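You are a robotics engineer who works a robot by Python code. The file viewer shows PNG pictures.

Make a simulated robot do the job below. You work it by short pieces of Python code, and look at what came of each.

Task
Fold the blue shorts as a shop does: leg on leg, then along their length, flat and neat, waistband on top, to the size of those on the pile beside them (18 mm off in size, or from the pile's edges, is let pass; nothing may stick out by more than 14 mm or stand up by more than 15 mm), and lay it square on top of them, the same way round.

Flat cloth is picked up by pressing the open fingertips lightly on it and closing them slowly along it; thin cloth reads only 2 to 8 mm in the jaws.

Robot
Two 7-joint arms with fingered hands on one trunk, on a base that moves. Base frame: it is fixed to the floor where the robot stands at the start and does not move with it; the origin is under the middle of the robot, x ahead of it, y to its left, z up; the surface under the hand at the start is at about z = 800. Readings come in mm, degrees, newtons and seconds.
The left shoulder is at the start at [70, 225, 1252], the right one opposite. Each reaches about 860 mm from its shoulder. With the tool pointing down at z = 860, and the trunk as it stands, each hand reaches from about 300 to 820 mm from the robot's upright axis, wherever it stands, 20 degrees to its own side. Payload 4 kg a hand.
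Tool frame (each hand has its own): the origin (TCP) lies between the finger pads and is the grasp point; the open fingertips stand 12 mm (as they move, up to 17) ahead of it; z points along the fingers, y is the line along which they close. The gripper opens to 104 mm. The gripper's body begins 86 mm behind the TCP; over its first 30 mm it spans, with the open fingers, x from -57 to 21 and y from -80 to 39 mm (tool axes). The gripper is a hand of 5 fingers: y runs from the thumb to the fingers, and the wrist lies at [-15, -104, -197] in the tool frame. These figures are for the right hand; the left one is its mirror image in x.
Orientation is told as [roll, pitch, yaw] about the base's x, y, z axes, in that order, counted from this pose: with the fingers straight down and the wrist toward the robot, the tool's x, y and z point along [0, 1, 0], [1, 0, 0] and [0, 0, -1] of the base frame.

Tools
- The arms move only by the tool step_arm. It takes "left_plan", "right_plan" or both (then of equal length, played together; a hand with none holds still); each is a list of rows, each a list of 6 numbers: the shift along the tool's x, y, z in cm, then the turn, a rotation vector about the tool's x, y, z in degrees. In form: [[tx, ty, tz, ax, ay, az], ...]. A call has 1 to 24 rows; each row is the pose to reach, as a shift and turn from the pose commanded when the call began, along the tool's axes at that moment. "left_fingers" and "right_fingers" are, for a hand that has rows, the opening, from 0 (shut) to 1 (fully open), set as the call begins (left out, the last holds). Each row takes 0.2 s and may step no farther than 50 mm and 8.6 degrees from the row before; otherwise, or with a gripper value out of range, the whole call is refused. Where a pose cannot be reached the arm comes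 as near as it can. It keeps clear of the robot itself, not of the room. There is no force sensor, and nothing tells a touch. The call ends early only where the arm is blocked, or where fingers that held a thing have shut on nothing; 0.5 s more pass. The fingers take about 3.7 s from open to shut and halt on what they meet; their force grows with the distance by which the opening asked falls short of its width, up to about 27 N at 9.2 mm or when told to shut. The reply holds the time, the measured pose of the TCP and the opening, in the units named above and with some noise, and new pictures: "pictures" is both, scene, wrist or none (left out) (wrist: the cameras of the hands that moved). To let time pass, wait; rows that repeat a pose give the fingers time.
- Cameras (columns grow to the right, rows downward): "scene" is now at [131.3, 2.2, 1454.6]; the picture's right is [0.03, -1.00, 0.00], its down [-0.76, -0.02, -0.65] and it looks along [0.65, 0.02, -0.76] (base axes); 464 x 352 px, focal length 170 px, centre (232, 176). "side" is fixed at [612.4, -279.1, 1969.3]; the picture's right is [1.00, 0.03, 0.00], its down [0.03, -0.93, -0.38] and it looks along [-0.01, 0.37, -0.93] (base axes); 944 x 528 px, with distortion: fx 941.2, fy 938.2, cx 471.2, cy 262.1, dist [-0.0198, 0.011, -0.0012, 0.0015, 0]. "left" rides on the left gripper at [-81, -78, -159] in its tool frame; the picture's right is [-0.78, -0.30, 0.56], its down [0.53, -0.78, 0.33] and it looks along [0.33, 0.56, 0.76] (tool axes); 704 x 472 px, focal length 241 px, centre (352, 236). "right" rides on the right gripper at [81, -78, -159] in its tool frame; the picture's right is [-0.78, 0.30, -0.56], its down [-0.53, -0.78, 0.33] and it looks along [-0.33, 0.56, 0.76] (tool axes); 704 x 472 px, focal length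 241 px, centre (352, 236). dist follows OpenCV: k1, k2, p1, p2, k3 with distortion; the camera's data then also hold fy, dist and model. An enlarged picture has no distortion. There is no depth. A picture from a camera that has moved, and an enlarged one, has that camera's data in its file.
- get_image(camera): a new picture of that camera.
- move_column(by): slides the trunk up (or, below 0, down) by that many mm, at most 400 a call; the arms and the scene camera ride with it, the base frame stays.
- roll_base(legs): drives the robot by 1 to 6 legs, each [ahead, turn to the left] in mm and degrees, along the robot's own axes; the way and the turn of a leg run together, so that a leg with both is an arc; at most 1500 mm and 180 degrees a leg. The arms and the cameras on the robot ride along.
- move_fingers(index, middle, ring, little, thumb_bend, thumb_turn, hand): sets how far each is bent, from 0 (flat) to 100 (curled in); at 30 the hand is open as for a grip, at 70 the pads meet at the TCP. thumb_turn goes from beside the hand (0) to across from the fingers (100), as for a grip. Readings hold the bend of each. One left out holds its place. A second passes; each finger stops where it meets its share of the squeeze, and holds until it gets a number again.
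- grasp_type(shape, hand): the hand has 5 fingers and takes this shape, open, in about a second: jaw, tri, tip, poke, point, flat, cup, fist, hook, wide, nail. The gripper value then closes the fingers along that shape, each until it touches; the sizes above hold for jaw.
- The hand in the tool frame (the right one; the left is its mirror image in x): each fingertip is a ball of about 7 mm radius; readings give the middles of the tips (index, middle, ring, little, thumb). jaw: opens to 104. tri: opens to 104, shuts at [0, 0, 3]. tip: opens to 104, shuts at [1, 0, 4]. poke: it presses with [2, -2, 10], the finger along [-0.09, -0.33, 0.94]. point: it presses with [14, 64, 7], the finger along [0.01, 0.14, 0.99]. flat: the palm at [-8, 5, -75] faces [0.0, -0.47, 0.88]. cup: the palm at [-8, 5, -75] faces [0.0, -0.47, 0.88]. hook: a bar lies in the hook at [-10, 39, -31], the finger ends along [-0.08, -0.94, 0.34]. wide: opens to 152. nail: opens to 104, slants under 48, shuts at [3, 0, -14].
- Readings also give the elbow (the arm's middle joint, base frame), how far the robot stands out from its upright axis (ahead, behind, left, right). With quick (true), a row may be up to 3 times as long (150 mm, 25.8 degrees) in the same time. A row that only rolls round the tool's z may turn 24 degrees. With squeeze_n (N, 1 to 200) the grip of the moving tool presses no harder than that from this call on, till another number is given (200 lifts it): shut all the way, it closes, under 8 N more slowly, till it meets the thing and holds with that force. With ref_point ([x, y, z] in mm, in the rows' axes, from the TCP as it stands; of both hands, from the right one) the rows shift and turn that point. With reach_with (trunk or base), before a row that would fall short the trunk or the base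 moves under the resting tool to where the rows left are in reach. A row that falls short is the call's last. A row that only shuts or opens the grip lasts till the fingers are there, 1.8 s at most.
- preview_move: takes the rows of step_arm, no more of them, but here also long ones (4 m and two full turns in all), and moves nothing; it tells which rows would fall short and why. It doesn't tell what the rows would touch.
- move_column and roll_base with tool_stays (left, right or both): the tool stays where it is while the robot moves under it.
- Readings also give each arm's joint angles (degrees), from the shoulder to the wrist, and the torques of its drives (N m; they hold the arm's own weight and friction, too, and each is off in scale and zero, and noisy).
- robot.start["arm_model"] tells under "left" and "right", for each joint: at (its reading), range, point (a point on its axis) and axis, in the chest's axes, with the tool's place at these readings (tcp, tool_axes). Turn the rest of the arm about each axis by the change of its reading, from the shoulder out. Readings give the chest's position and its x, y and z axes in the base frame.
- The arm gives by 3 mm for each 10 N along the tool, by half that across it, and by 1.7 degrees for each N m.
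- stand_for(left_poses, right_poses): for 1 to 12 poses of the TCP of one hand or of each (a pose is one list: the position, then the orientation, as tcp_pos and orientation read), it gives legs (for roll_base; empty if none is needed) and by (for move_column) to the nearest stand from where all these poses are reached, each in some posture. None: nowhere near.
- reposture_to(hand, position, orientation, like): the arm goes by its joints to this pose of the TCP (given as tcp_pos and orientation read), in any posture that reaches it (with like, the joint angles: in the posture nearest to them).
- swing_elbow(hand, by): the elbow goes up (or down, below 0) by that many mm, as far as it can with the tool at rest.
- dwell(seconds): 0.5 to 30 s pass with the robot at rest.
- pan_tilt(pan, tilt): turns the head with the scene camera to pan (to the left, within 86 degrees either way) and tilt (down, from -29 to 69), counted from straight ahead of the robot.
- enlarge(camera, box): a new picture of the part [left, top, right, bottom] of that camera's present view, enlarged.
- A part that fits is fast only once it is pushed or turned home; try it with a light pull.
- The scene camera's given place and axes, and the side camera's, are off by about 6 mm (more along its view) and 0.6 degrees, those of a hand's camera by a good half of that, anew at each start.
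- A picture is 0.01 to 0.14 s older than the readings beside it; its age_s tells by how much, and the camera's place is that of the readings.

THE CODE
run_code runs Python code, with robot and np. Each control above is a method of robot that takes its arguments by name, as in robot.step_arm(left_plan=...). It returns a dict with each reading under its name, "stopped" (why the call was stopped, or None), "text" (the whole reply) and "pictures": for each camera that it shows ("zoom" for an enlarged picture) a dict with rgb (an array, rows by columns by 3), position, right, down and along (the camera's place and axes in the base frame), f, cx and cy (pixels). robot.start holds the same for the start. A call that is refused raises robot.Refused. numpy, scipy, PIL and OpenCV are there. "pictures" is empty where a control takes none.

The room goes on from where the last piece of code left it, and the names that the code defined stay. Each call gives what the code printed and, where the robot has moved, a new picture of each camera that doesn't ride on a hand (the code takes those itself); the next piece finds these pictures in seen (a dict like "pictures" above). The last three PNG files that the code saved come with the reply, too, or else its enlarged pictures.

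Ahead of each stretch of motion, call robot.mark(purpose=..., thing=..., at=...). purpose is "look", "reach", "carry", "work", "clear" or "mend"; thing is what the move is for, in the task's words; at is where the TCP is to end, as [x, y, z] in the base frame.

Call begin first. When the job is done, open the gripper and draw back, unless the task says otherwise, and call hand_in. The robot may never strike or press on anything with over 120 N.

Request:
begin()

```text
The code runs in /workdir/runs/start0.
t: 0.0
left_tcp_pos: [535.6, 227.6, 1082.8]
left_orientation: [0.0, 0.0, 0.0]
left_gripper_width: 103.8
left_shape: jaw
left_bend: [30.0, 30.0, 30.0, 30.0, 30.0, 97.0]
left_fingertips: [[-6.5, 57.8, 3.1], [11.0, 59.9, 3.2], [27.8, 59.6, -0.8], [42.8, 56.7, -19.3], [0.1, -58.7, 1.9]]
left_joint angles: [53.1, 46.3, -37.5, 118.4, 46.6, -97.8, 46.1]
left_joint torques: [13.45, 3.91, 5.13, 1.98, -0.59, 0.54, -0.02]
left_elbow: [269.0, 455.0, 1122.0]
right_tcp_pos: [472.9, -172.6, 1021.4]
right_orientation: [0.0, -0.1, 0.0]
right_gripper_width: 103.8
right_shape: jaw
right_bend: [30.0, 30.0, 30.0, 30.0, 30.0, 97.0]
right_fingertips: [[5.7, 58.5, 3.8], [-11.0, 58.8, 4.3], [-28.2, 58.4, 0.3], [-43.3, 57.2, -19.5], [-0.3, -59.0, 2.5]]
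right_joint angles: [48.6, 46.6, -49.8, 131.1, 38.1, -97.5, 61.7]
right_joint torques: [10.57, 2.01, 2.8, 1.88, -0.95, 0.3, 0.07]
right_elbow: [257.0, -454.0, 1104.0]
trunk travel left (down, up): [-747.0, 193.0]
robot x, y, heading: [0.2, 1.9, 0.1]
stands out: [610.0, 270.0, 540.0, 530.0]
chest position: [0.2, -0.0, 1251.5]
chest axes: [[1.0, 0.0, -0.0002], [0.0, 1.0, 0.0], [0.0002, 0.0, 1.0]]
head pan, tilt: [1.5, 49.7]
at 0 s; pictures: scene, side
```

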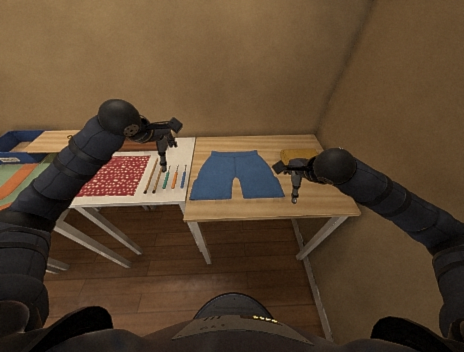

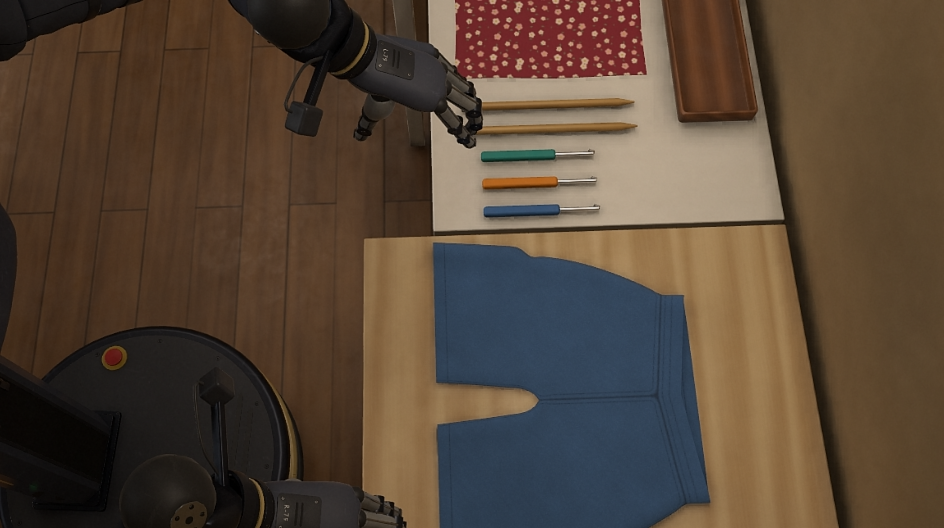

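```python
from PIL import Image
import json
print(robot.start.keys())
for k,v in robot.start['pictures'].items():
    print(k,{a:(b if a!='rgb' else b.shape) for a,b in v.items()})
print(robot.start['arm_model'])
z=robot.enlarge(camera='scene',box=[170,120,370,240])
print(z['text'])
zz=z['pictures']['zoom']; print({a:(b if a!='rgb' else b.shape) for a,b in zz.items()})
Image.fromarray(zz['rgb']).save('z1.png')
r=robot.get_image(camera='right'); R0=r['pictures']['right']; Image.fromarray(R0['rgb']).save('r.png')
l=robot.get_image(camera='left'); L0=l['pictures']['left']; Image.fromarray(L0['rgb']).save('l.png')
print({a:(b if a!='rgb' else b.shape) for a,b in R0.items()})
```

```text
dict_keys(['stopped', 'text', 't', 'left_tcp_pos', 'left_orientation', 'left_gripper_width', 'left_shape', 'left_bend', 'left_fingertips', 'left_joint angles', 'left_joint torques', 'left_elbow', 'right_tcp_pos', 'right_orientation', 'right_gripper_width', 'right_shape', 'right_bend', 'right_fingertips', 'right_joint angles', 'right_joint torques', 'right_elbow', 'trunk travel left (down, up)', 'robot x, y, heading', 'stands out', 'chest position', 'chest axes', 'head pan, tilt', 'pictures', 'arm_model'])
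scene {'position': array([ 131.3,    2.2, 1454.6]), 'right': array([ 0.0268, -0.9996,  0.    ]), 'down': array([-0.7621, -0.0204, -0.6472]), 'along': array([ 0.6469,  0.0173, -0.7624]), 'f': 169.6, 'cx': 232.0, 'cy': 176.0, 'age_s': 0.036, 'rgb': (352, 464, 3)}
right {'position': array([ 394.1,  -91.2, 1179.7]), 'right': array([ 0.2962, -0.7758,  0.5572]), 'down': array([-0.7768, -0.5351, -0.3321]), 'along': array([ 0.5557, -0.3346, -0.7611]), 'f': 240.8, 'cx': 352.0, 'cy': 236.0, 'age_s': 0.036, 'rgb': (472, 704, 3)}
left {'position': array([ 457.7,  145.5, 1241.3]), 'right': array([-0.2962, -0.7771, -0.5553]), 'down': array([-0.7776,  0.5338, -0.3323]), 'along': array([ 0.5546,  0.3334, -0.7624]), 'f': 240.8, 'cx': 352.0, 'cy': 236.0, 'age_s': 0.047, 'rgb': (472, 704, 3)}
side {'position': array([ 612.4, -279.1, 1969.3]), 'right': array([0.9994, 0.0345, 0.    ]), 'down': array([ 0.032 , -0.9265, -0.375 ]), 'along': array([-0.0129,  0.3747, -0.927 ]), 'f': 941.2, 'cx': 471.2, 'cy': 262.1, 'fy': 938.2, 'dist': array([-0.0198,  0.011 , -0.0012,  0.0015,  0.    ]), 'model': 'radial', 'age_s': 0.095, 'rgb': (528, 944, 3)}
{'left': {'at': [53.06, 46.31, -37.5, 118.39, 46.61, -97.84, 46.12], 'range': [[-66.0, 170.0], [-23.0, 147.0], [-147.0, 147.0], [2.0, 144.0], [-164.0, 164.0], [-115.0, 115.0], [-172.0, 172.0]], 'point': [[69.8, 155.0, 0.1], [69.8, 225.0, 0.1], [124.5, 296.6, -41.0], [268.6, 455.2, -129.5], [332.4, 393.1, -81.4], [430.7, 242.6, 28.8], [463.8, 242.6, -15.2]], 'axis': [[0.0, -1.0, 0.0], [0.6008, 0.0, 0.7994], [-0.5522, -0.7231, 0.415], [0.0929, -0.548, -0.8313], [-0.4662, 0.7138, -0.5226], [-0.5755, -0.6934, -0.4336], [-0.6021, 0.0004, 0.7985]], 'slides': [False, False, False, False, False, False, False], 'tcp': [535.2, 227.5, -168.4], 'tool_axes': [[0.0, 1.0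, -0.0005], [1.0, 0.0, 0.0003], [0.0003, -0.0005, -1.0]]}, 'right': {'at': [48.62, 46.57, -49.78, 131.05, 38.13, -97.47, 61.71], 'range': [[-66.0, 170.0], [-23.0, 147.0], [-147.0, 147.0], [2.0, 144.0], [-164.0, 164.0], [-115.0, 115.0], [-172.0, 172.0]], 'point': [[69.8, -155.0, 0.1], [69.8, -225.0, 0.1], [120.9, -296.9, -44.9], [256.9, -454.2, -147.5], [305.2, -371.7, -114.4], [367.8, -187.7, -32.7], [400.9, -187.7, -76.6]], 'axis': [[0.0, -1.0, 0.0], [-0.6609, 0.0, -0.7505], [0.5159, -0.7263, -0.4543], [0.1528, -0.4439, 0.883], [0.2969, 0.8728, 0.3874], [0.7022, -0.4745, 0.5308], [0.603, 0.0, -0.7977]], 'slides': [False, False, False, False, False, False, False], 'tcp': [472.5, -172.6, -229.8], 'tool_axes': [[0.0005, 1.0, 0.0004], [1.0, -0.0005, 0.0015], [0.0015, 0.0004, -1.0]]}}
2.32 times; it has an f, cx and cy of its own
{'position': array([ 131.3,    2.2, 1454.6]), 'right': array([ 0.0268, -0.9996,  0.    ]), 'down': array([-0.7621, -0.0204, -0.6472]), 'along': array([ 0.6469,  0.0173, -0.7624]), 'f': 393.4, 'cx': 143.8, 'cy': 166.7, 'age_s': 0.036, 'rgb': (352, 464, 3)}
{'position': array([ 394.1,  -91.2, 1179.7]), 'right': array([ 0.2962, -0.7758,  0.5572]), 'down': array([-0.7768, -0.5351, -0.3321]), 'along': array([ 0.5557, -0.3346, -0.7611]), 'f': 240.8, 'cx': 352.0, 'cy': 236.0, 'age_s': 0.036, 'rgb': (472, 704, 3)}
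at 0 s; pictures: z1.png, r.png, l.png
```

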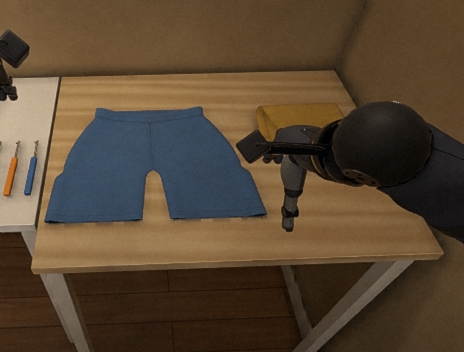

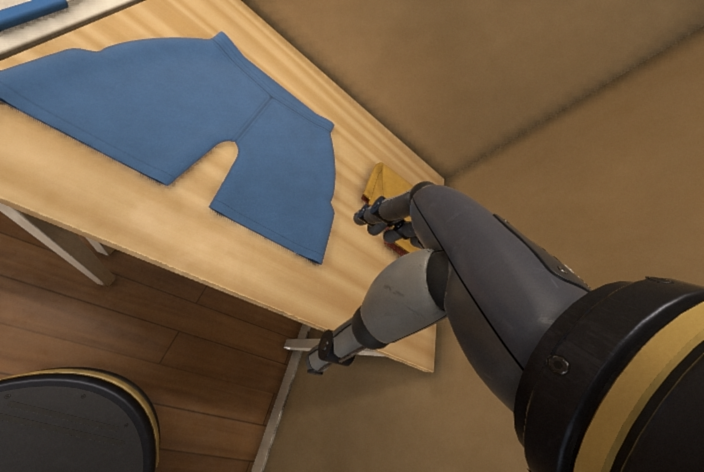

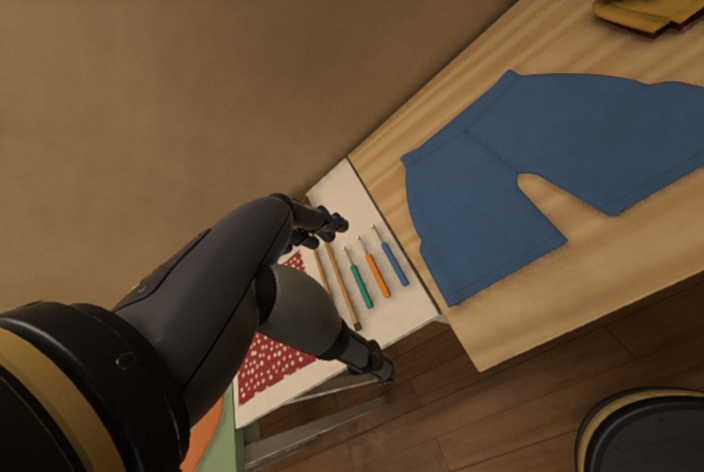

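```python
import cv2
from PIL import ImageDraw
def proj(c,P):
    P=np.asarray(P,float); d=P-c['position']
    x=d@c['right']; y=d@c['down']; z=d@c['along']
    x=x/z;y=y/z
    if 'dist' in c and c['dist'] is not None:
        k1,k2,p1,p2,k3=c['dist']; r2=x*x+y*y; f=1+k1*r2+k2*r2*r2+k3*r2**3
        x,y=x*f+2*p1*x*y+p2*(r2+2*x*x), y*f+p1*(r2+2*y*y)+2*p2*x*y
    u=c['cx']+c['f']*x; v=c['cy']+c.get('fy',c['f'])*y
    return np.stack([np.where(z>0,u,-1e4),np.where(z>0,v,-1e4)],-1)
def ray(c,u,v):
    x=(u-c['cx'])/c['f']; y=(v-c['cy'])/c.get('fy',c['f'])
    if 'dist' in c and c['dist'] is not None:
        p=cv2.undistortPoints(np.array([[[x,y]]],float),np.eye(3),np.array(c['dist'],float))[0,0]; x,y=p
    d=c['right']*x+c['down']*y+c['along']; return d/np.linalg.norm(d)
def bp(c,u,v,z=800):
    d=ray(c,u,v); return c['position']+d*(z-c['position'][2])/d[2]
def tri(obs):
    A=np.zeros((3,3));b=np.zeros(3)
    for c,u,v in obs:
        d=ray(c,u,v); M=np.eye(3)-np.outer(d,d); A+=M;b+=M@c['position']
    p=np.linalg.solve(A,b)
    return p,[np.round(proj(c,p)-[u,v],1) for c,u,v in obs]
def top(c,xr=(430,1000),yr=(-620,260),z=800,s=1.0,grid=50,name=None):
    xs=np.arange(xr[1],xr[0],-1/s); ys=np.arange(yr[1],yr[0],-1/s)
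    X,Y=np.meshgrid(xs,ys,indexing='ij'); uv=proj(c,np.stack([X,Y,np.full_like(X,z)],-1)).astype(np.float32)
    im=cv2.remap(c['rgb'],uv[...,0]-0.5,uv[...,1]-0.5,cv2.INTER_CUBIC)
    im=Image.fromarray(im)
    if grid:
        d=ImageDraw.Draw(im,'RGBA')
        for x in range(int(np.ceil(xr[0]/grid)*grid),int(xr[1]),grid):
            d.line([(0,(xr[1]-x)*s),(im.width,(xr[1]-x)*s)],fill=(255,255,255,60)); d.text((2,(xr[1]-x)*s),str(x),fill=(255,255,255,255))
        for y in range(int(np.ceil(yr[0]/grid)*grid),int(yr[1]),grid):
            d.line([((yr[1]-y)*s,0),((yr[1]-y)*s,im.height)],fill=(255,255,255,60)); d.text(((yr[1]-y)*s+2,2),str(y),fill=(255,255,255,255))
    if name: im.save(name)
    return im
S0=robot.start['pictures']['side']; C0=robot.start['pictures']['scene']
top(S0,name='a.png',s=1.2); top(zz,name='b.png',s=1.2); top(L0,name='c.png',s=1.2)
```

```text
at 0 s; pictures: a.png, b.png, c.png
```

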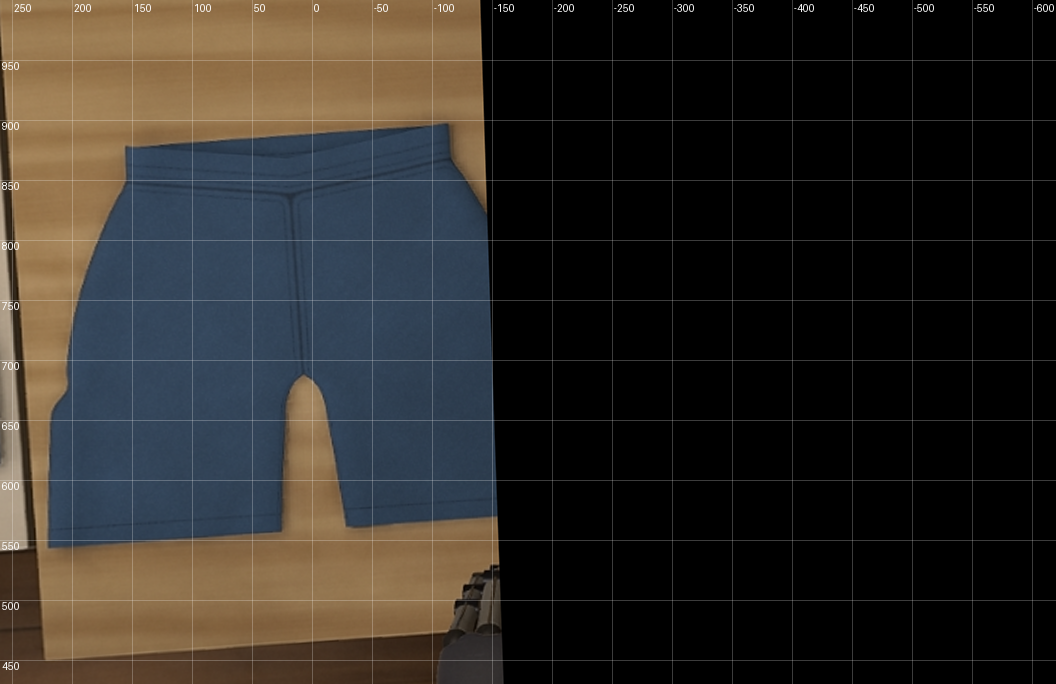

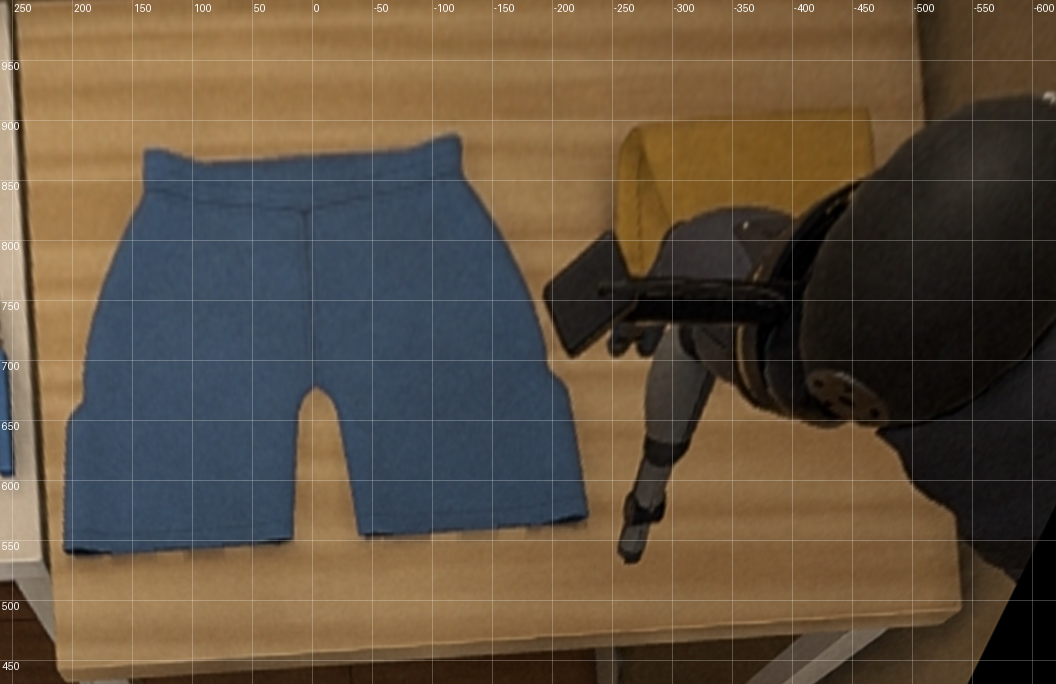

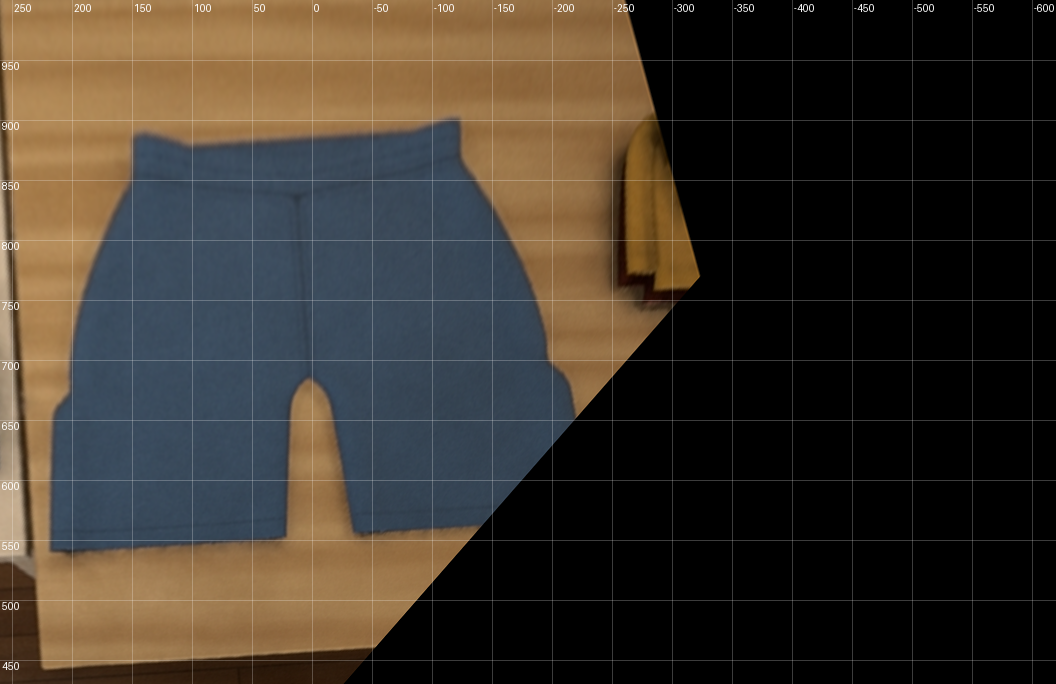

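```python
def zoom(cam,box,name=None):
    z=robot.enlarge(camera=cam,box=box)['pictures']['zoom']
    if name: Image.fromarray(z['rgb']).save(name)
    return z
zl=zoom('left',[570,0,704,90],'a.png')
zr=zoom('right',[320,140,500,270],'b.png')
zs=zoom('scene',[265,135,340,190],'c.png')
```

```text
at 0 s; pictures: a.png, b.png, c.png
```

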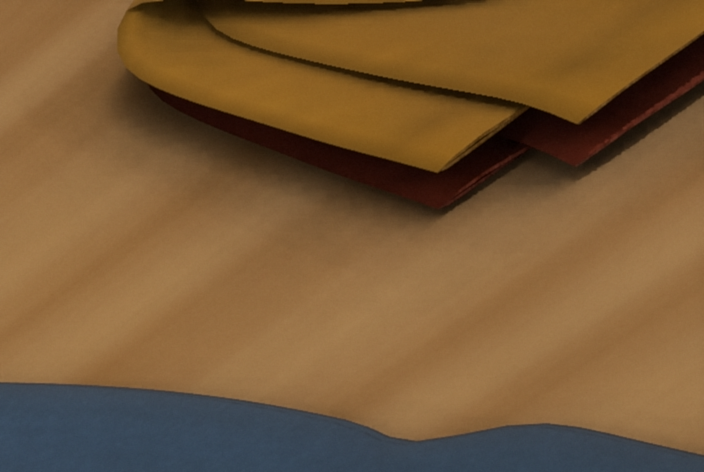

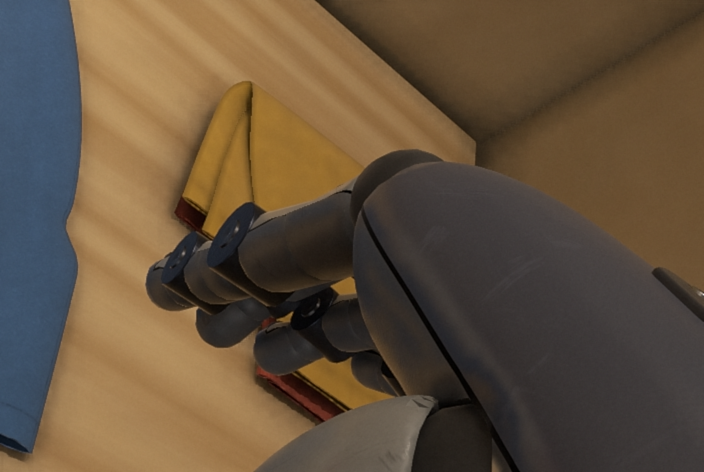

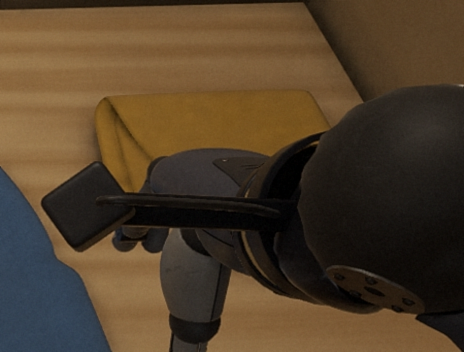

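```python
z1=zoom('right',[190,170,350,280],'a.png')
z2=zoom('right',[200,20,360,140],'b.png')
z3=zoom('side',[600,270,760,528],'c.png')
for p in [(303,262),(330,335),(312,280)]: print('floor',bp(C0,*p,z=0).round())
for p in [(206,264),(299,259),(129,268)]: print('leg',bp(C0,*p,z=0).round())
print('table corner', bp(zz,337,69).round(), bp(zz,444,254).round(), bp(zz,60,77).round(), bp(zz,32,268).round())
print(tri([(S0,364,239),(L0,479,372),(zz,32,268)]))
print('crotch',tri([(S0,539,400),(L0,521,174),(zz,153,170),(R0,233,141)]))
print('hem in L',tri([(S0,437,383),(L0,567,240),(zz,142,219),(R0,167,184)]))
print('hem in R',tri([(S0,438,424),(L0,612,215),(zz,170,218),(R0,211,207)]))
print('waist L',tri([(S0,683,295),(L0,400,158),(zz,96,109),(R0,221,32)]))
print('waist R',tri([(S0,709,502),(L0,510,69),(zz,202,106),(R0,333,124)]))
```

```text
floor [ 494. -547.    0.]
floor [  76. -613.    0.]
floor [ 372. -583.    0.]
leg [459. 214.   0.]
leg [ 515. -520.    0.]
leg [415. 803.  -0.]
table corner [1055. -508.  800.] [ 491. -540.  800.] [999. 252. 800.] [443. 211. 800.]
(array([446.57901926, 221.65977285, 793.13864989]), [array([-1.9,  2.4]), array([ 1.8, -3.7]), array([-4.7, -0. ])])
crotch (array([682.54325635,   5.07459799, 806.7554476 ]), [array([-4.2,  0.7]), array([-2., -0.]), array([-3.7, -3.7]), array([3.8, 6.3])])
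hem in L (array([554.77336822,  24.55430829, 806.99380282]), [array([-2.9, -0.8]), array([-0.9, -1. ]), array([-3.8, -3.2]), array([5. , 6.6])])
hem in R (array([558.18585349, -31.78331959, 808.21302981]), [array([-3.4,  1.9]), array([-3.2, -0.3]), array([-3. , -3.3]), array([1.9, 4.6])])
waist L (array([869.53324391, 147.79905755, 817.54895478]), [array([-2.9,  1.2]), array([0.6, 0.3]), array([-3.4, -4.7]), array([2. , 6.6])])
waist R (array([ 889.39799314, -114.47949551,  811.92581727]), [array([-3. ,  0.3]), array([-1.2,  0.6]), array([-3.1, -3.4]), array([1.8, 5. ])])
at 0 s; pictures: a.png, b.png, c.png
```

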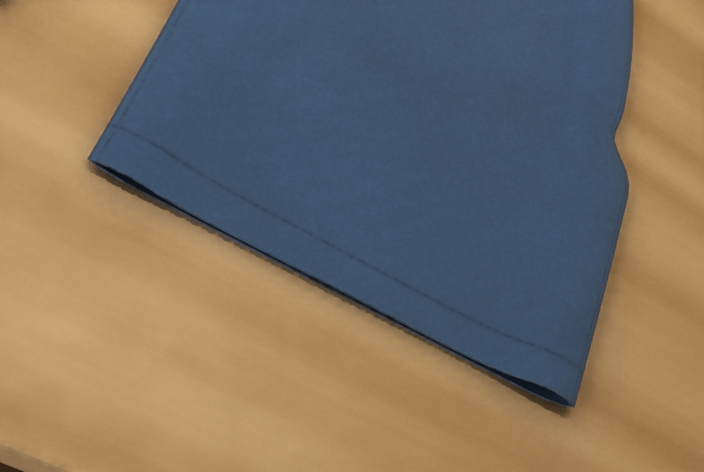

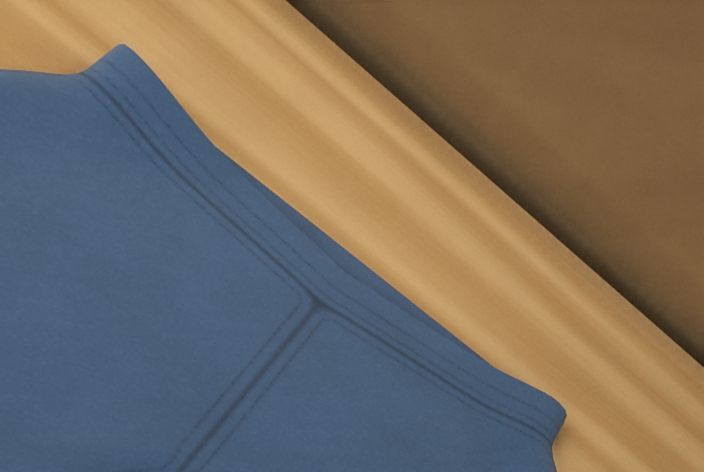

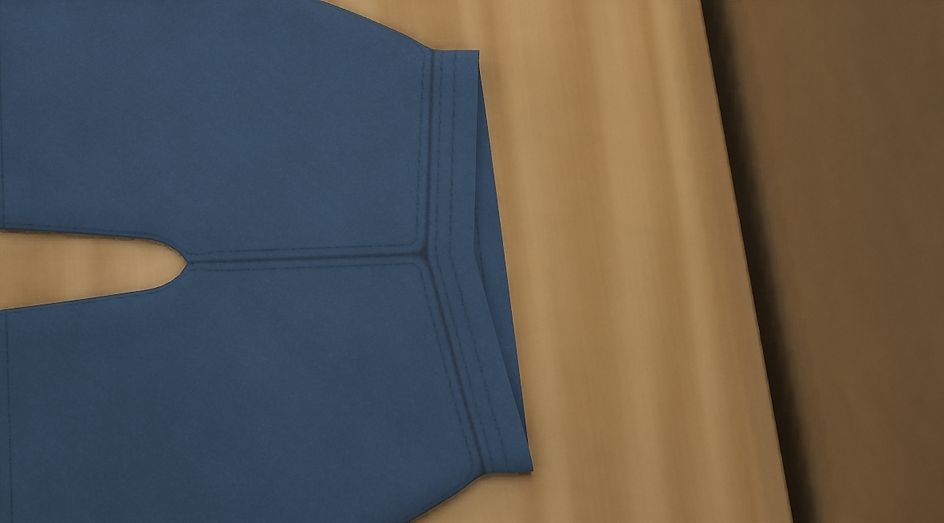

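```python
zw=zoom('scene',[170,200,370,352],'a.png')
top(R0,xr=(-100,1200),yr=(-900,400),z=0,s=0.7,grid=100,name='b.png')
top(zw,xr=(-100,1200),yr=(-900,400),z=0,s=0.7,grid=100,name='c.png')
```

```text
at 0 s; pictures: a.png, b.png, c.png
```

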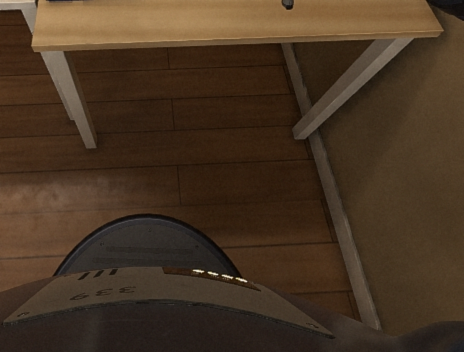

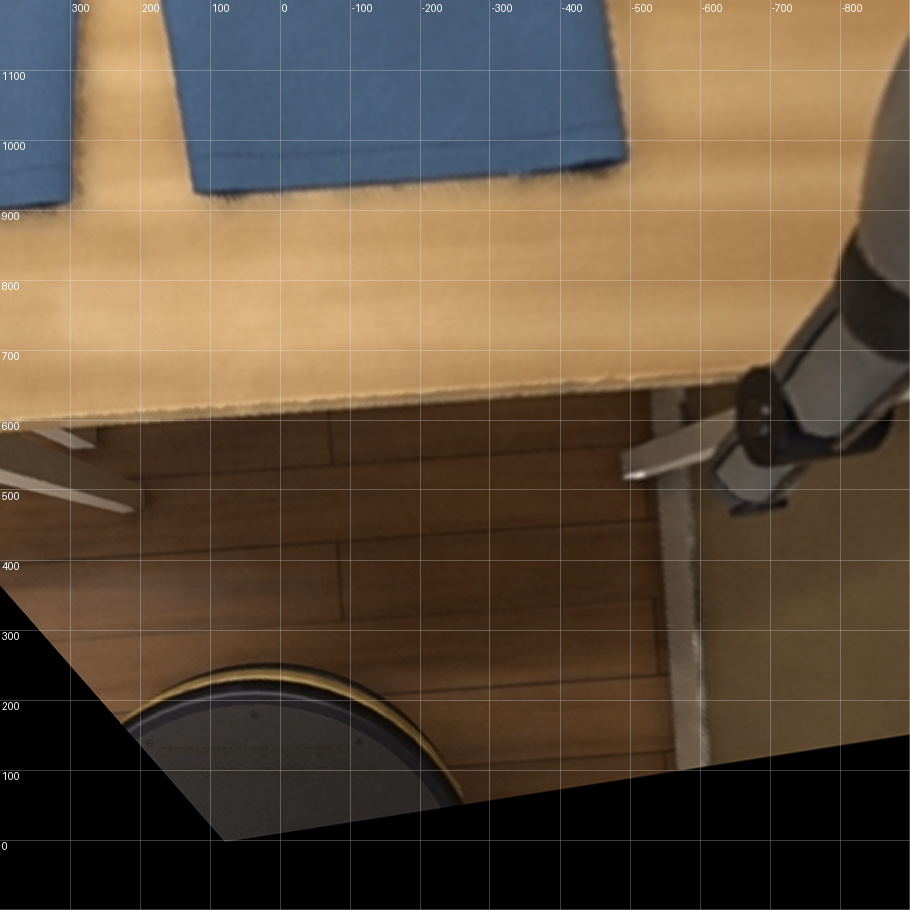

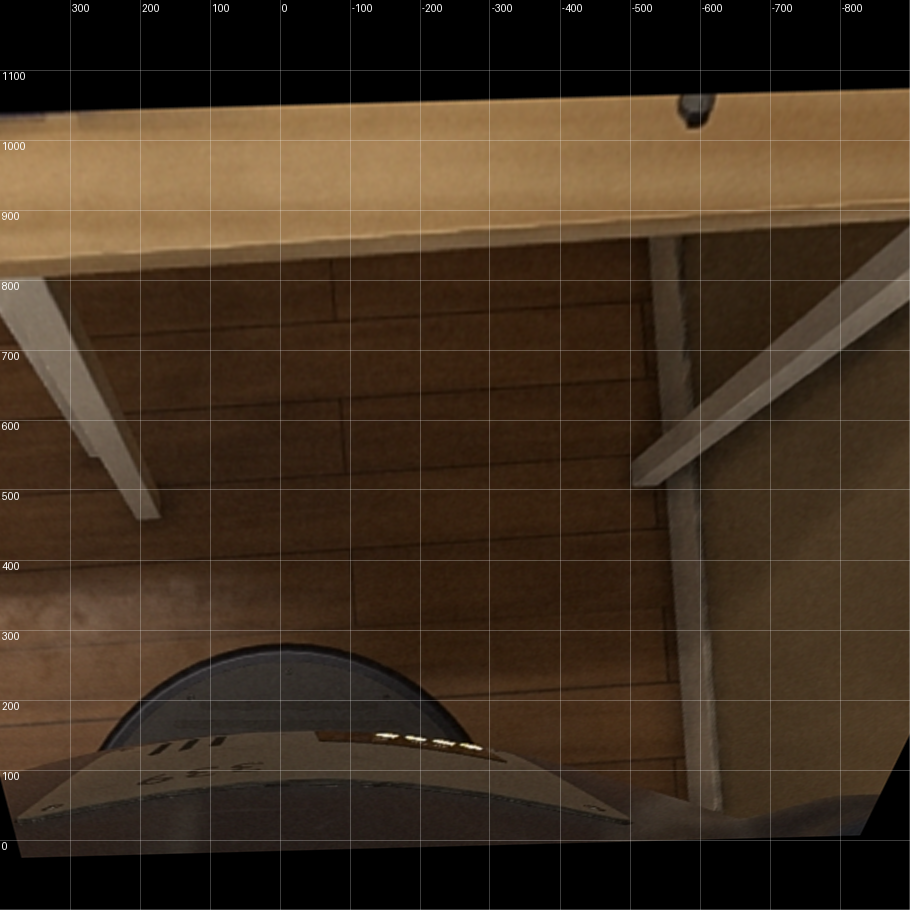

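```python
import time
from scipy.spatial.transform import Rotation as Rot, Slerp
from scipy.optimize import least_squares
R_0=np.array([[0,1,0],[1,0,0],[0,0,-1.]]).T
def ori2R(o): return Rot.from_euler('xyz',o,degrees=True).as_matrix()@R_0
def R2ori(R): return Rot.from_matrix(R@R_0.T).as_euler('xyz',degrees=True)
AM=robot.start['arm_model']
def fk(h,q):
    m=AM[h]; R=np.eye(3); t=np.zeros(3); pts=[]
    for i in range(7):
        a=np.array(m['axis'][i]); a=a/np.linalg.norm(a); p=np.array(m['point'][i])
        pts.append(R@p+t)
        Ri=Rot.from_rotvec(a*np.radians(q[i]-m['at'][i])).as_matrix()
        t=t+R@(p-Ri@p); R=R@Ri
    return R@np.array(m['tcp'])+t, R@np.array(m['tool_axes']).T, np.array(pts)
def Rz(a): return Rot.from_euler('z',a,degrees=True).as_matrix()
def Rax(ax,a): return Rot.from_rotvec(np.array(ax,float)/np.linalg.norm(ax)*np.radians(a)).as_matrix()
def ik(h,p,R,base,q0=None,elb_y=None,w=0.02):
    bx,by,hd,cz=base; Rb=Rz(hd); pc=Rb.T@(np.array(p)-[bx,by,cz]); Rc=Rb.T@R
    m=AM[h]; lo,hi=np.array(m['range']).T; q0=np.array(m['at'] if q0 is None else q0)
    def f(q):
        t,RR,pts=fk(h,q)
        r=list(t-pc)+list(Rot.from_matrix(RR@Rc.T).as_rotvec()*300)+list(w*(q-q0))
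        if elb_y is not None: r.append(0.1*((Rb@pts[3])[1]+by-elb_y))
        return r
    s=least_squares(f,np.clip(q0,lo+1,hi-1),bounds=(lo,hi))
    t,RR,pts=fk(h,s.x)
    return s.x, np.linalg.norm(s.fun[:6]), (pts@Rb.T+[bx,by,cz])
print(robot.preview_move(right_plan=[[0,10,10,0,0,-45]]))
print(robot.stand_for(left_poses=[[860,-105,812,0,0,-86],[845,140,830,30,0,-86]],right_poses=[[590,-200,812,0,0,94],[565,215,830,30,0,94]]))
```

```text
{'stopped': None, 'text': 'every row is in reach\nright fingertips at the last pose, as now bent (base frame): [[610.0, -127.0, 919.0], [622.0, -139.0, 918.0], [634.0, -151.0, 922.0], [644.0, -163.0, 941.0], [531.0, -214.0, 920.0]]', 'every row is in reach': '', 'right fingertips at the last pose, as now bent (base frame)': [[610.0, -127.0, 919.0], [622.0, -139.0, 918.0], [634.0, -151.0, 922.0], [644.0, -163.0, 941.0], [531.0, -214.0, 920.0]], 'pictures': {}}
{'stopped': None, 'text': 'legs: [[0.0, -14.0], [309.2, 0.0], [0.0, 14.0]]\nby: -200.0', 'legs': [[0.0, -14.0], [309.2, 0.0], [0.0, 14.0]], 'by': -200.0, 'pictures': {}}
at 0 s; pictures: scene, side
```

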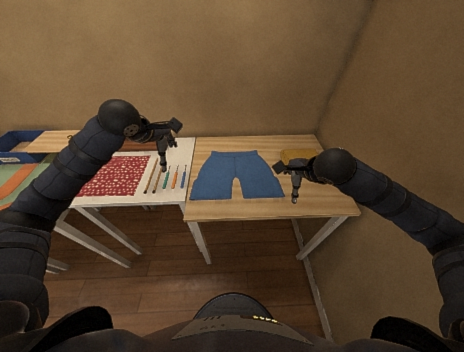

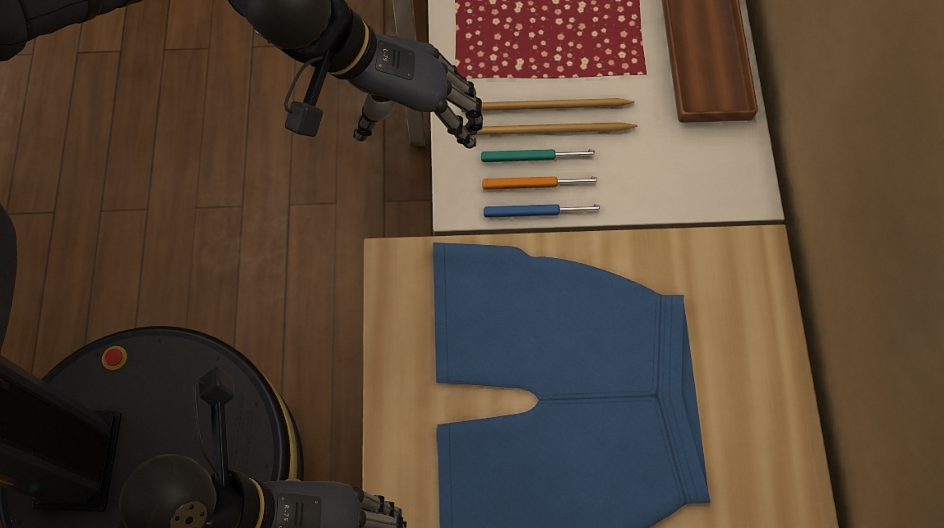

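```python
np.set_printoptions(suppress=True,precision=1,linewidth=160)
def Rtool(yaw,roll=0,pitch=0):
    # yaw about z, then tilt about the table's u axis (roll) and v axis (pitch)
    return Rax([np.cos(np.radians(3.8)),np.sin(np.radians(3.8)),0],roll)@Rax([-np.sin(np.radians(3.8)),np.cos(np.radians(3.8)),0],pitch)@Rz(yaw+3.8)@R_0
def chain(h,poses,base,q0=None,elb_y=None):
    q=q0
    for p,R in poses:
        q,e,pts=ik(h,p,R,base,q,elb_y)
        lo,hi=np.array(AM[h]['range']).T
        print('  ',h,np.array(p),'err %.1f'%e,'q',q.round(),'marg %.0f'%np.min(np.minimum(q-lo,hi-q)),'elb',pts[3].round(),'wr',pts[5].round())
for base in [(200,0,0,1251),(200,100,-20,1251),(180,180,-30,1200)]:
    print(base)
    chain('left',[([860,-105,812],Rtool(-90)),([850,20,930],Rtool(-90,-15)),([845,140,830],Rtool(-90,-30))],base)
    chain('right',[([590,-200,812],Rtool(90)),([580,0,990],Rtool(90,-15)),([565,215,830],Rtool(90,-30))],base)
    chain('right',[([590,-200,812],Rtool(-90)),([580,0,990],Rtool(-90,-15)),([565,215,830],Rtool(-90,-30))],base)
```

```text
(200, 0, 0, 1251)
   left [ 860 -105  812] err 35.1 q [ 64. -18. -32.   7.  61. -57. -80.] marg 5 elb [ 558.  115. 1131.] wr [ 828.   12. 1019.]
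   left [850  20 930] err 0.0 q [ 55.   4. -24.  44.  72. -80. -74.] marg 27 elb [ 552.  239. 1079.] wr [ 855.  173. 1093.]
   left [845 140 830] err 15.4 q [  59.   10.  -12.    7.   83.  -84. -114.] marg 5 elb [ 559.  277. 1099.] wr [831. 326. 957.]
   right [ 590 -200  812] err 0.0 q [ 18.  50. -39. 104.  83. -68. -66.] marg 40 elb [ 352. -469. 1044.] wr [ 612. -303. 1009.]
   right [580   0 990] err 0.0 q [  49.   17.  -54.  116.   65. -101.  -15.] marg 14 elb [ 520. -305. 1050.] wr [ 598.  -49. 1208.]
   right [565 215 830] err 0.1 q [ 54. -23. -86.  58.  54. -81. -14.] marg 0 elb [ 511.  -78. 1079.] wr [ 580.  224. 1053.]
   right [ 590 -200  812] err 0.0 q [  53.   34.  -93.  109.   44. -115.  165.] marg 0 elb [ 498. -391. 1079.] wr [ 568.  -97. 1009.]
   right [580   0 990] err 21.2 q [ 117.  -23. -131.   89.  123.  -95.  172.] marg 0 elb [ 541.  -82. 1374.] wr [ 573.  143. 1163.]
   right [565 215 830] err 176.6 q [  63.  -23. -109.   61.   66. -115.  172.] marg 0 elb [ 532.  -79. 1112.] wr [ 545.  214. 1010.]
(200, 100, -20, 1251)
   left [ 860 -105  812] err 3.9 q [ 64.  -6. -28.   8.  61. -55. -73.] marg 6 elb [ 611.  141. 1126.] wr [ 864.    2. 1010.]
   left [850  20 930] err 0.0 q [ 41.  20. -18.  70.  71. -75. -57.] marg 40 elb [ 586.  314. 1029.] wr [ 855.  173. 1093.]
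   left [845 140 830] err 0.0 q [ 29.  24.  -1.  53.  89. -78. -91.] marg 37 elb [542. 357. 997.] wr [848. 330. 949.]
   right [ 590 -200  812] err 0.0 q [ 35.  30. -43.  80.  80. -87. -85.] marg 28 elb [ 304. -341. 1019.] wr [ 612. -303. 1009.]
   right [580   0 990] err 0.0 q [  50.    8.  -53.  105.   67. -106.  -35.] marg 9 elb [ 423. -250. 1048.] wr [ 598.  -49. 1208.]
   right [565 215 830] err 11.3 q [ 51. -23. -90.  67.  54. -83. -24.] marg 0 elb [ 455.  -75. 1065.] wr [ 574.  211. 1054.]
   right [ 590 -200  812] err 0.0 q [  20.   11.  -44.   98.  -15. -115.   99.] marg 0 elb [ 292. -226.  950.] wr [ 568.  -97. 1009.]
   right [580   0 990] err 76.8 q [   2.  -23.  -51.  105.  -78. -115.   73.] marg 0 elb [260.  -9. 954.] wr [ 501.  109. 1111.]
   right [565 215 830] err 163.0 q [   0.  -23.  -72.   71.  -63. -115.  114.] marg 0 elb [246.  -0. 955.] wr [430. 250. 953.]
(180, 180, -30, 1200)
   left [ 860 -105  812] err 3.9 q [ 69.  -2. -28.   8.  61. -56. -65.] marg 6 elb [ 616.  167. 1101.] wr [ 864.    3. 1010.]
   left [850  20 930] err 0.0 q [ 44.  25. -17.  73.  70. -75. -47.] marg 40 elb [615. 345. 998.] wr [ 855.  173. 1093.]
   left [845 140 830] err 0.0 q [ 23.  28.   4.  67.  88. -74. -77.] marg 41 elb [547. 408. 941.] wr [848. 330. 949.]
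   right [ 590 -200  812] err 0.0 q [ 50.  17. -42.  58.  78. -99. -97.] marg 16 elb [ 306. -251. 1007.] wr [ 612. -303. 1009.]
   right [580   0 990] err 0.0 q [  58.    2.  -48.   93.   72. -112.  -48.] marg 3 elb [ 380. -189. 1038.] wr [ 598.  -49. 1208.]
   right [565 215 830] err 4.0 q [ 60. -23. -90.  71.  63. -86. -30.] marg 0 elb [ 423.  -50. 1052.] wr [ 577.  220. 1053.]
   right [ 590 -200  812] err 0.0 q [  44.   16.  -61.   90.    9. -112.  104.] marg 3 elb [ 289. -230.  974.] wr [ 568.  -97. 1009.]
   right [580   0 990] err 0.0 q [ 104.  -15. -110.   92.   85. -115.  157.] marg 0 elb [ 444. -114. 1272.] wr [ 555.  151. 1153.]
   right [565 215 830] err 166.5 q [  68.  -23. -113.   81.   52. -115.  160.] marg 0 elb [ 437.  -60. 1083.] wr [505. 228. 989.]
at 0 s; pictures: none, as the robot has not moved
```

```python
def wall_y(x): return -590+0.066*x
def ik_best(h,p,R,base,q0=None):
    # IK pushing away from joint limits, the wall and the table
    bx,by,hd,cz=base; Rb=Rz(hd); pc=Rb.T@(np.array(p)-[bx,by,cz]); Rc=Rb.T@R
    m=AM[h]; lo,hi=np.array(m['range']).T; q0=np.array(m['at'] if q0 is None else q0)
    lo2=lo.copy(); lo2[3]=15
    def f(q):
        t,RR,pts=fk(h,q); e=Rb@pts[3]+[bx,by,cz]
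        mg=np.minimum(q-lo2,hi-q)
        return np.r_[t-pc,Rot.from_matrix(RR@Rc.T).as_rotvec()*300,0.01*(q-q0),0.15*np.maximum(0,20-mg),0.05*max(0,wall_y(e[0])+130-e[1]),0.05*max(0,930-e[2])]
    s=least_squares(f,np.clip(q0,lo+1,hi-1),bounds=(lo,hi),max_nfev=40,xtol=1e-4,ftol=1e-4)
    t,RR,pts=fk(h,s.x)
    return s.x, float(np.sum(s.fun[:6]**2)+np.sum(s.fun[13:]**2)), (pts@Rb.T+[bx,by,cz])
def score(h,poses,base,verbose=False):
    q=None;c=0
    for p,R in poses:
        q,e,pts=ik_best(h,p,R,base,q); c+=e
        if verbose: print('  ',h,np.array(p),'cost %.1f'%e,'q',q.round(),'elb',pts[3].round(),'wr',pts[5].round())
    return c
W=[[860,-105,812],[850,20,930],[845,140,830]]; H=[[590,-200,812],[580,0,990],[565,215,830]]
def mk(P,yaw,t=25): return [(P[0],Rtool(yaw)),(P[1],Rtool(yaw,-t/2)),(P[2],Rtool(yaw,-t))]
t0=time.time(); res=[]
for base in [(bx,by,hd,cz) for bx,by in [(200,0),(260,-40),(200,80)] for hd in (-10,10,30) for cz in (1150,1250)]:
    a=score('left',mk(W,-90),base); b=score('right',mk(H,90),base)
    c=score('right',mk(W,90),base); d=score('left',mk(H,-90),base); e=score('left',mk(H,90),base)
    print(base,'L-waist %.1f R-hem %.1f | R-waist %.1f L-hem(-90) %.1f L-hem(+90) %.1f'%(a,b,c,d,e))
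    if time.time()-t0>50: break
```

```text
(200, 0, -10, 1150) L-waist 0.0 R-hem 793.4 | R-waist 8677.1 L-hem(-90) 4.8 L-hem(+90) 1908.3
(200, 0, -10, 1250) L-waist 23.2 R-hem 887.6 | R-waist 13323.0 L-hem(-90) 1.3 L-hem(+90) 9656.4
(200, 0, 10, 1150) L-waist 2051.9 R-hem 1.5 | R-waist 161.0 L-hem(-90) 1.1 L-hem(+90) 12693.9
(200, 0, 10, 1250) L-waist 5921.6 R-hem 7.1 | R-waist 916.7 L-hem(-90) 1.6 L-hem(+90) 14535.1
(200, 0, 30, 1150) L-waist 27240.6 R-hem 12418.8 | R-waist 0.0 L-hem(-90) 1661.7 L-hem(+90) 38392.8
(200, 0, 30, 1250) L-waist 38116.8 R-hem 30418.1 | R-waist 0.0 L-hem(-90) 1741.2 L-hem(+90) 33350.5
(260, -40, -10, 1150) L-waist 0.0 R-hem 3193.8 | R-waist 5838.1 L-hem(-90) 202.2 L-hem(+90) 50866.3
(260, -40, -10, 1250) L-waist 0.0 R-hem 2643.5 | R-waist 8032.5 L-hem(-90) 9.0 L-hem(+90) 17189.8
(260, -40, 10, 1150) L-waist 2.1 R-hem 24.5 | R-waist 3.0 L-hem(-90) 1.3 L-hem(+90) 9038.2
(260, -40, 10, 1250) L-waist 177.3 R-hem 4.1 | R-waist 107.3 L-hem(-90) 0.5 L-hem(+90) 11963.5
(260, -40, 30, 1150) L-waist 6624.4 R-hem 24316.8 | R-waist 0.0 L-hem(-90) 7.2 L-hem(+90) 24242.8
(260, -40, 30, 1250) L-waist 12354.1 R-hem 42449.0 | R-waist 0.0 L-hem(-90) 6.4 L-hem(+90) 18611.1
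(200, 80, -10, 1150) L-waist 32.7 R-hem 3.1 | R-waist 3140.5 L-hem(-90) 0.5 L-hem(+90) 10123.6
(200, 80, -10, 1250) L-waist 823.6 R-hem 3.3 | R-waist 6731.6 L-hem(-90) 0.1 L-hem(+90) 17212.0
(200, 80, 10, 1150) L-waist 5810.4 R-hem 1.7 | R-waist 0.0 L-hem(-90) 71.7 L-hem(+90) 30986.8
(200, 80, 10, 1250) L-waist 10847.1 R-hem 1.2 | R-waist 12.5 L-hem(-90) 263.7 L-hem(+90) 32019.1
(200, 80, 30, 1150) L-waist 42295.6 R-hem 7356.5 | R-waist 0.0 L-hem(-90) 10204.4 L-hem(+90) 69933.1
(200, 80, 30, 1250) L-waist 53995.9 R-hem 16212.8 | R-waist 0.0 L-hem(-90) 9705.2 L-hem(+90) 62238.6
at 0 s; pictures: none, as the robot has not moved
```

```python
W=[[860,-85,812],[852,15,900],[845,110,830]]; H=[[590,-185,812],[578,0,975],[565,195,830]]
for base in [(220,0,hd,cz) for hd in (0,3,6) for cz in (1130,1190,1250)]:
    print(base,'L %.1f R %.1f'%(score('left',mk(W,-90),base),score('right',mk(H,90),base)))
b=(220,5,3,1170)
score('left',mk(W,-90),b,True); score('right',mk(H,90),b,True)
print('fold 2')
F2=[([870,85,815],Rtool(0)),([715,75,950],Rtool(0,0,-15)),([580,65,830],Rtool(0,0,-30))]
score('left',F2,b,True); score('right',F2,b,True)
print('carry')
score('left',[([700,170,815],Rtool(0,-10)),([800,-50,1020],Rtool(0,-10)),([870,-290,860],Rtool(0,-10,15))],b,True)
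score('right',[([710,30,815],Rtool(0,10)),([810,-190,1020],Rtool(0,10)),([880,-430,860],Rtool(0,0,15))],b,True)
```

```text
(220, 0, 0, 1130) L 0.2 R 5.0
(220, 0, 0, 1190) L 8.7 R 4.2
(220, 0, 0, 1250) L 239.8 R 3.2
(220, 0, 3, 1130) L 6.7 R 4.5
(220, 0, 3, 1190) L 90.0 R 1.3
(220, 0, 3, 1250) L 624.4 R 1.8
(220, 0, 6, 1130) L 66.2 R 2.5
(220, 0, 6, 1190) L 348.3 R 0.5
(220, 0, 6, 1250) L 1253.3 R 1.8
   left [860 -85 812] cost 48.7 q [ 72. -17. -70.  10.  98. -63. -74.] elb [ 581.  133. 1084.] wr [ 862.   22. 1010.]
   left [852  15 900] cost 0.0 q [ 69.  12. -63.  52. 103. -67. -63.] elb [ 582.  303. 1060.] wr [ 857.  160. 1070.]
   left [845 110 830] cost 0.0 q [ 57.  20. -52.  44. 114. -72. -88.] elb [ 546.  343. 1010.] wr [848. 289. 965.]
   right [ 590 -185  812] cost 2.3 q [  7.  51. -19. 120.  82. -80. -55.] elb [ 361. -465.  961.] wr [ 612. -288. 1009.]
   right [578   0 975] cost 0.0 q [ 63.  26. -57. 124.  80. -95.  -2.] elb [ 583. -329. 1040.] wr [ 597.  -58. 1190.]
   right [565 195 830] cost 1.0 q [ 67. -10. -89.  84.  67. -81.   2.] elb [ 594. -126. 1046.] wr [ 581.  185. 1053.]
fold 2
   left [870  85 815] cost 0.0 q [ 52.  13. -58.  75.  20. -74.  51.] elb [539. 304. 980.] wr [ 765.   93. 1012.]
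   left [715  75 950] cost 1.2 q [  64.   27.  -75.  126.   18. -102.   81.] elb [ 544.  382. 1041.] wr [ 562.   80. 1113.]
   left [580  65 830] cost 4.7 q [  30.   27.  -95.  132.  -40. -105.   84.] elb [423. 374. 908.] wr [390.  67. 949.]
   right [870  85 815] cost 0.0 q [ 60.   2. -68.  64.  23. -72.  59.] elb [ 589. -192. 1009.] wr [ 767.   63. 1012.]
   right [715  75 950] cost 0.0 q [ 87.  13. -97. 115.  33. -96. 102.] elb [ 629. -252. 1148.] wr [ 564.   50. 1114.]
   right [580  65 830] cost 7.1 q [  36.   12.  -99.  121.  -35. -111.   86.] elb [ 495. -253.  904.] wr [392.  37. 949.]
carry
   left [700 170 815] cost 0.0 q [ 30.  43. -51. 120.  24. -74.  63.] elb [404. 454. 958.] wr [ 593.  212. 1007.]
   left [ 800  -50 1020] cost 0.0 q [ 74.   5. -63.  90.  38. -95.  72.] elb [ 597.  260. 1087.] wr [ 693.   -8. 1212.]
   left [ 870 -290  860] cost 8535.8 q [ 77. -23. -90.  37.  61. -56.  71.] elb [ 574.  101. 1105.] wr [ 753. -150. 1067.]
   right [710  30 815] cost 0.0 q [ 40.  22. -65. 111.  16. -84.  72.] elb [ 516. -314.  938.] wr [ 609.  -26. 1007.]
   right [ 810 -190 1020] cost 0.0 q [ 54.  44. -33. 108.  53. -91.  42.] elb [ 522. -426. 1041.] wr [ 709. -246. 1212.]
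   right [ 880 -430  860] cost 0.0 q [ 55.  44. -33.  55.  54. -77.  -5.] elb [ 523. -426. 1043.] wr [ 831. -448. 1078.]
at 0 s; pictures: none, as the robot has not moved
```

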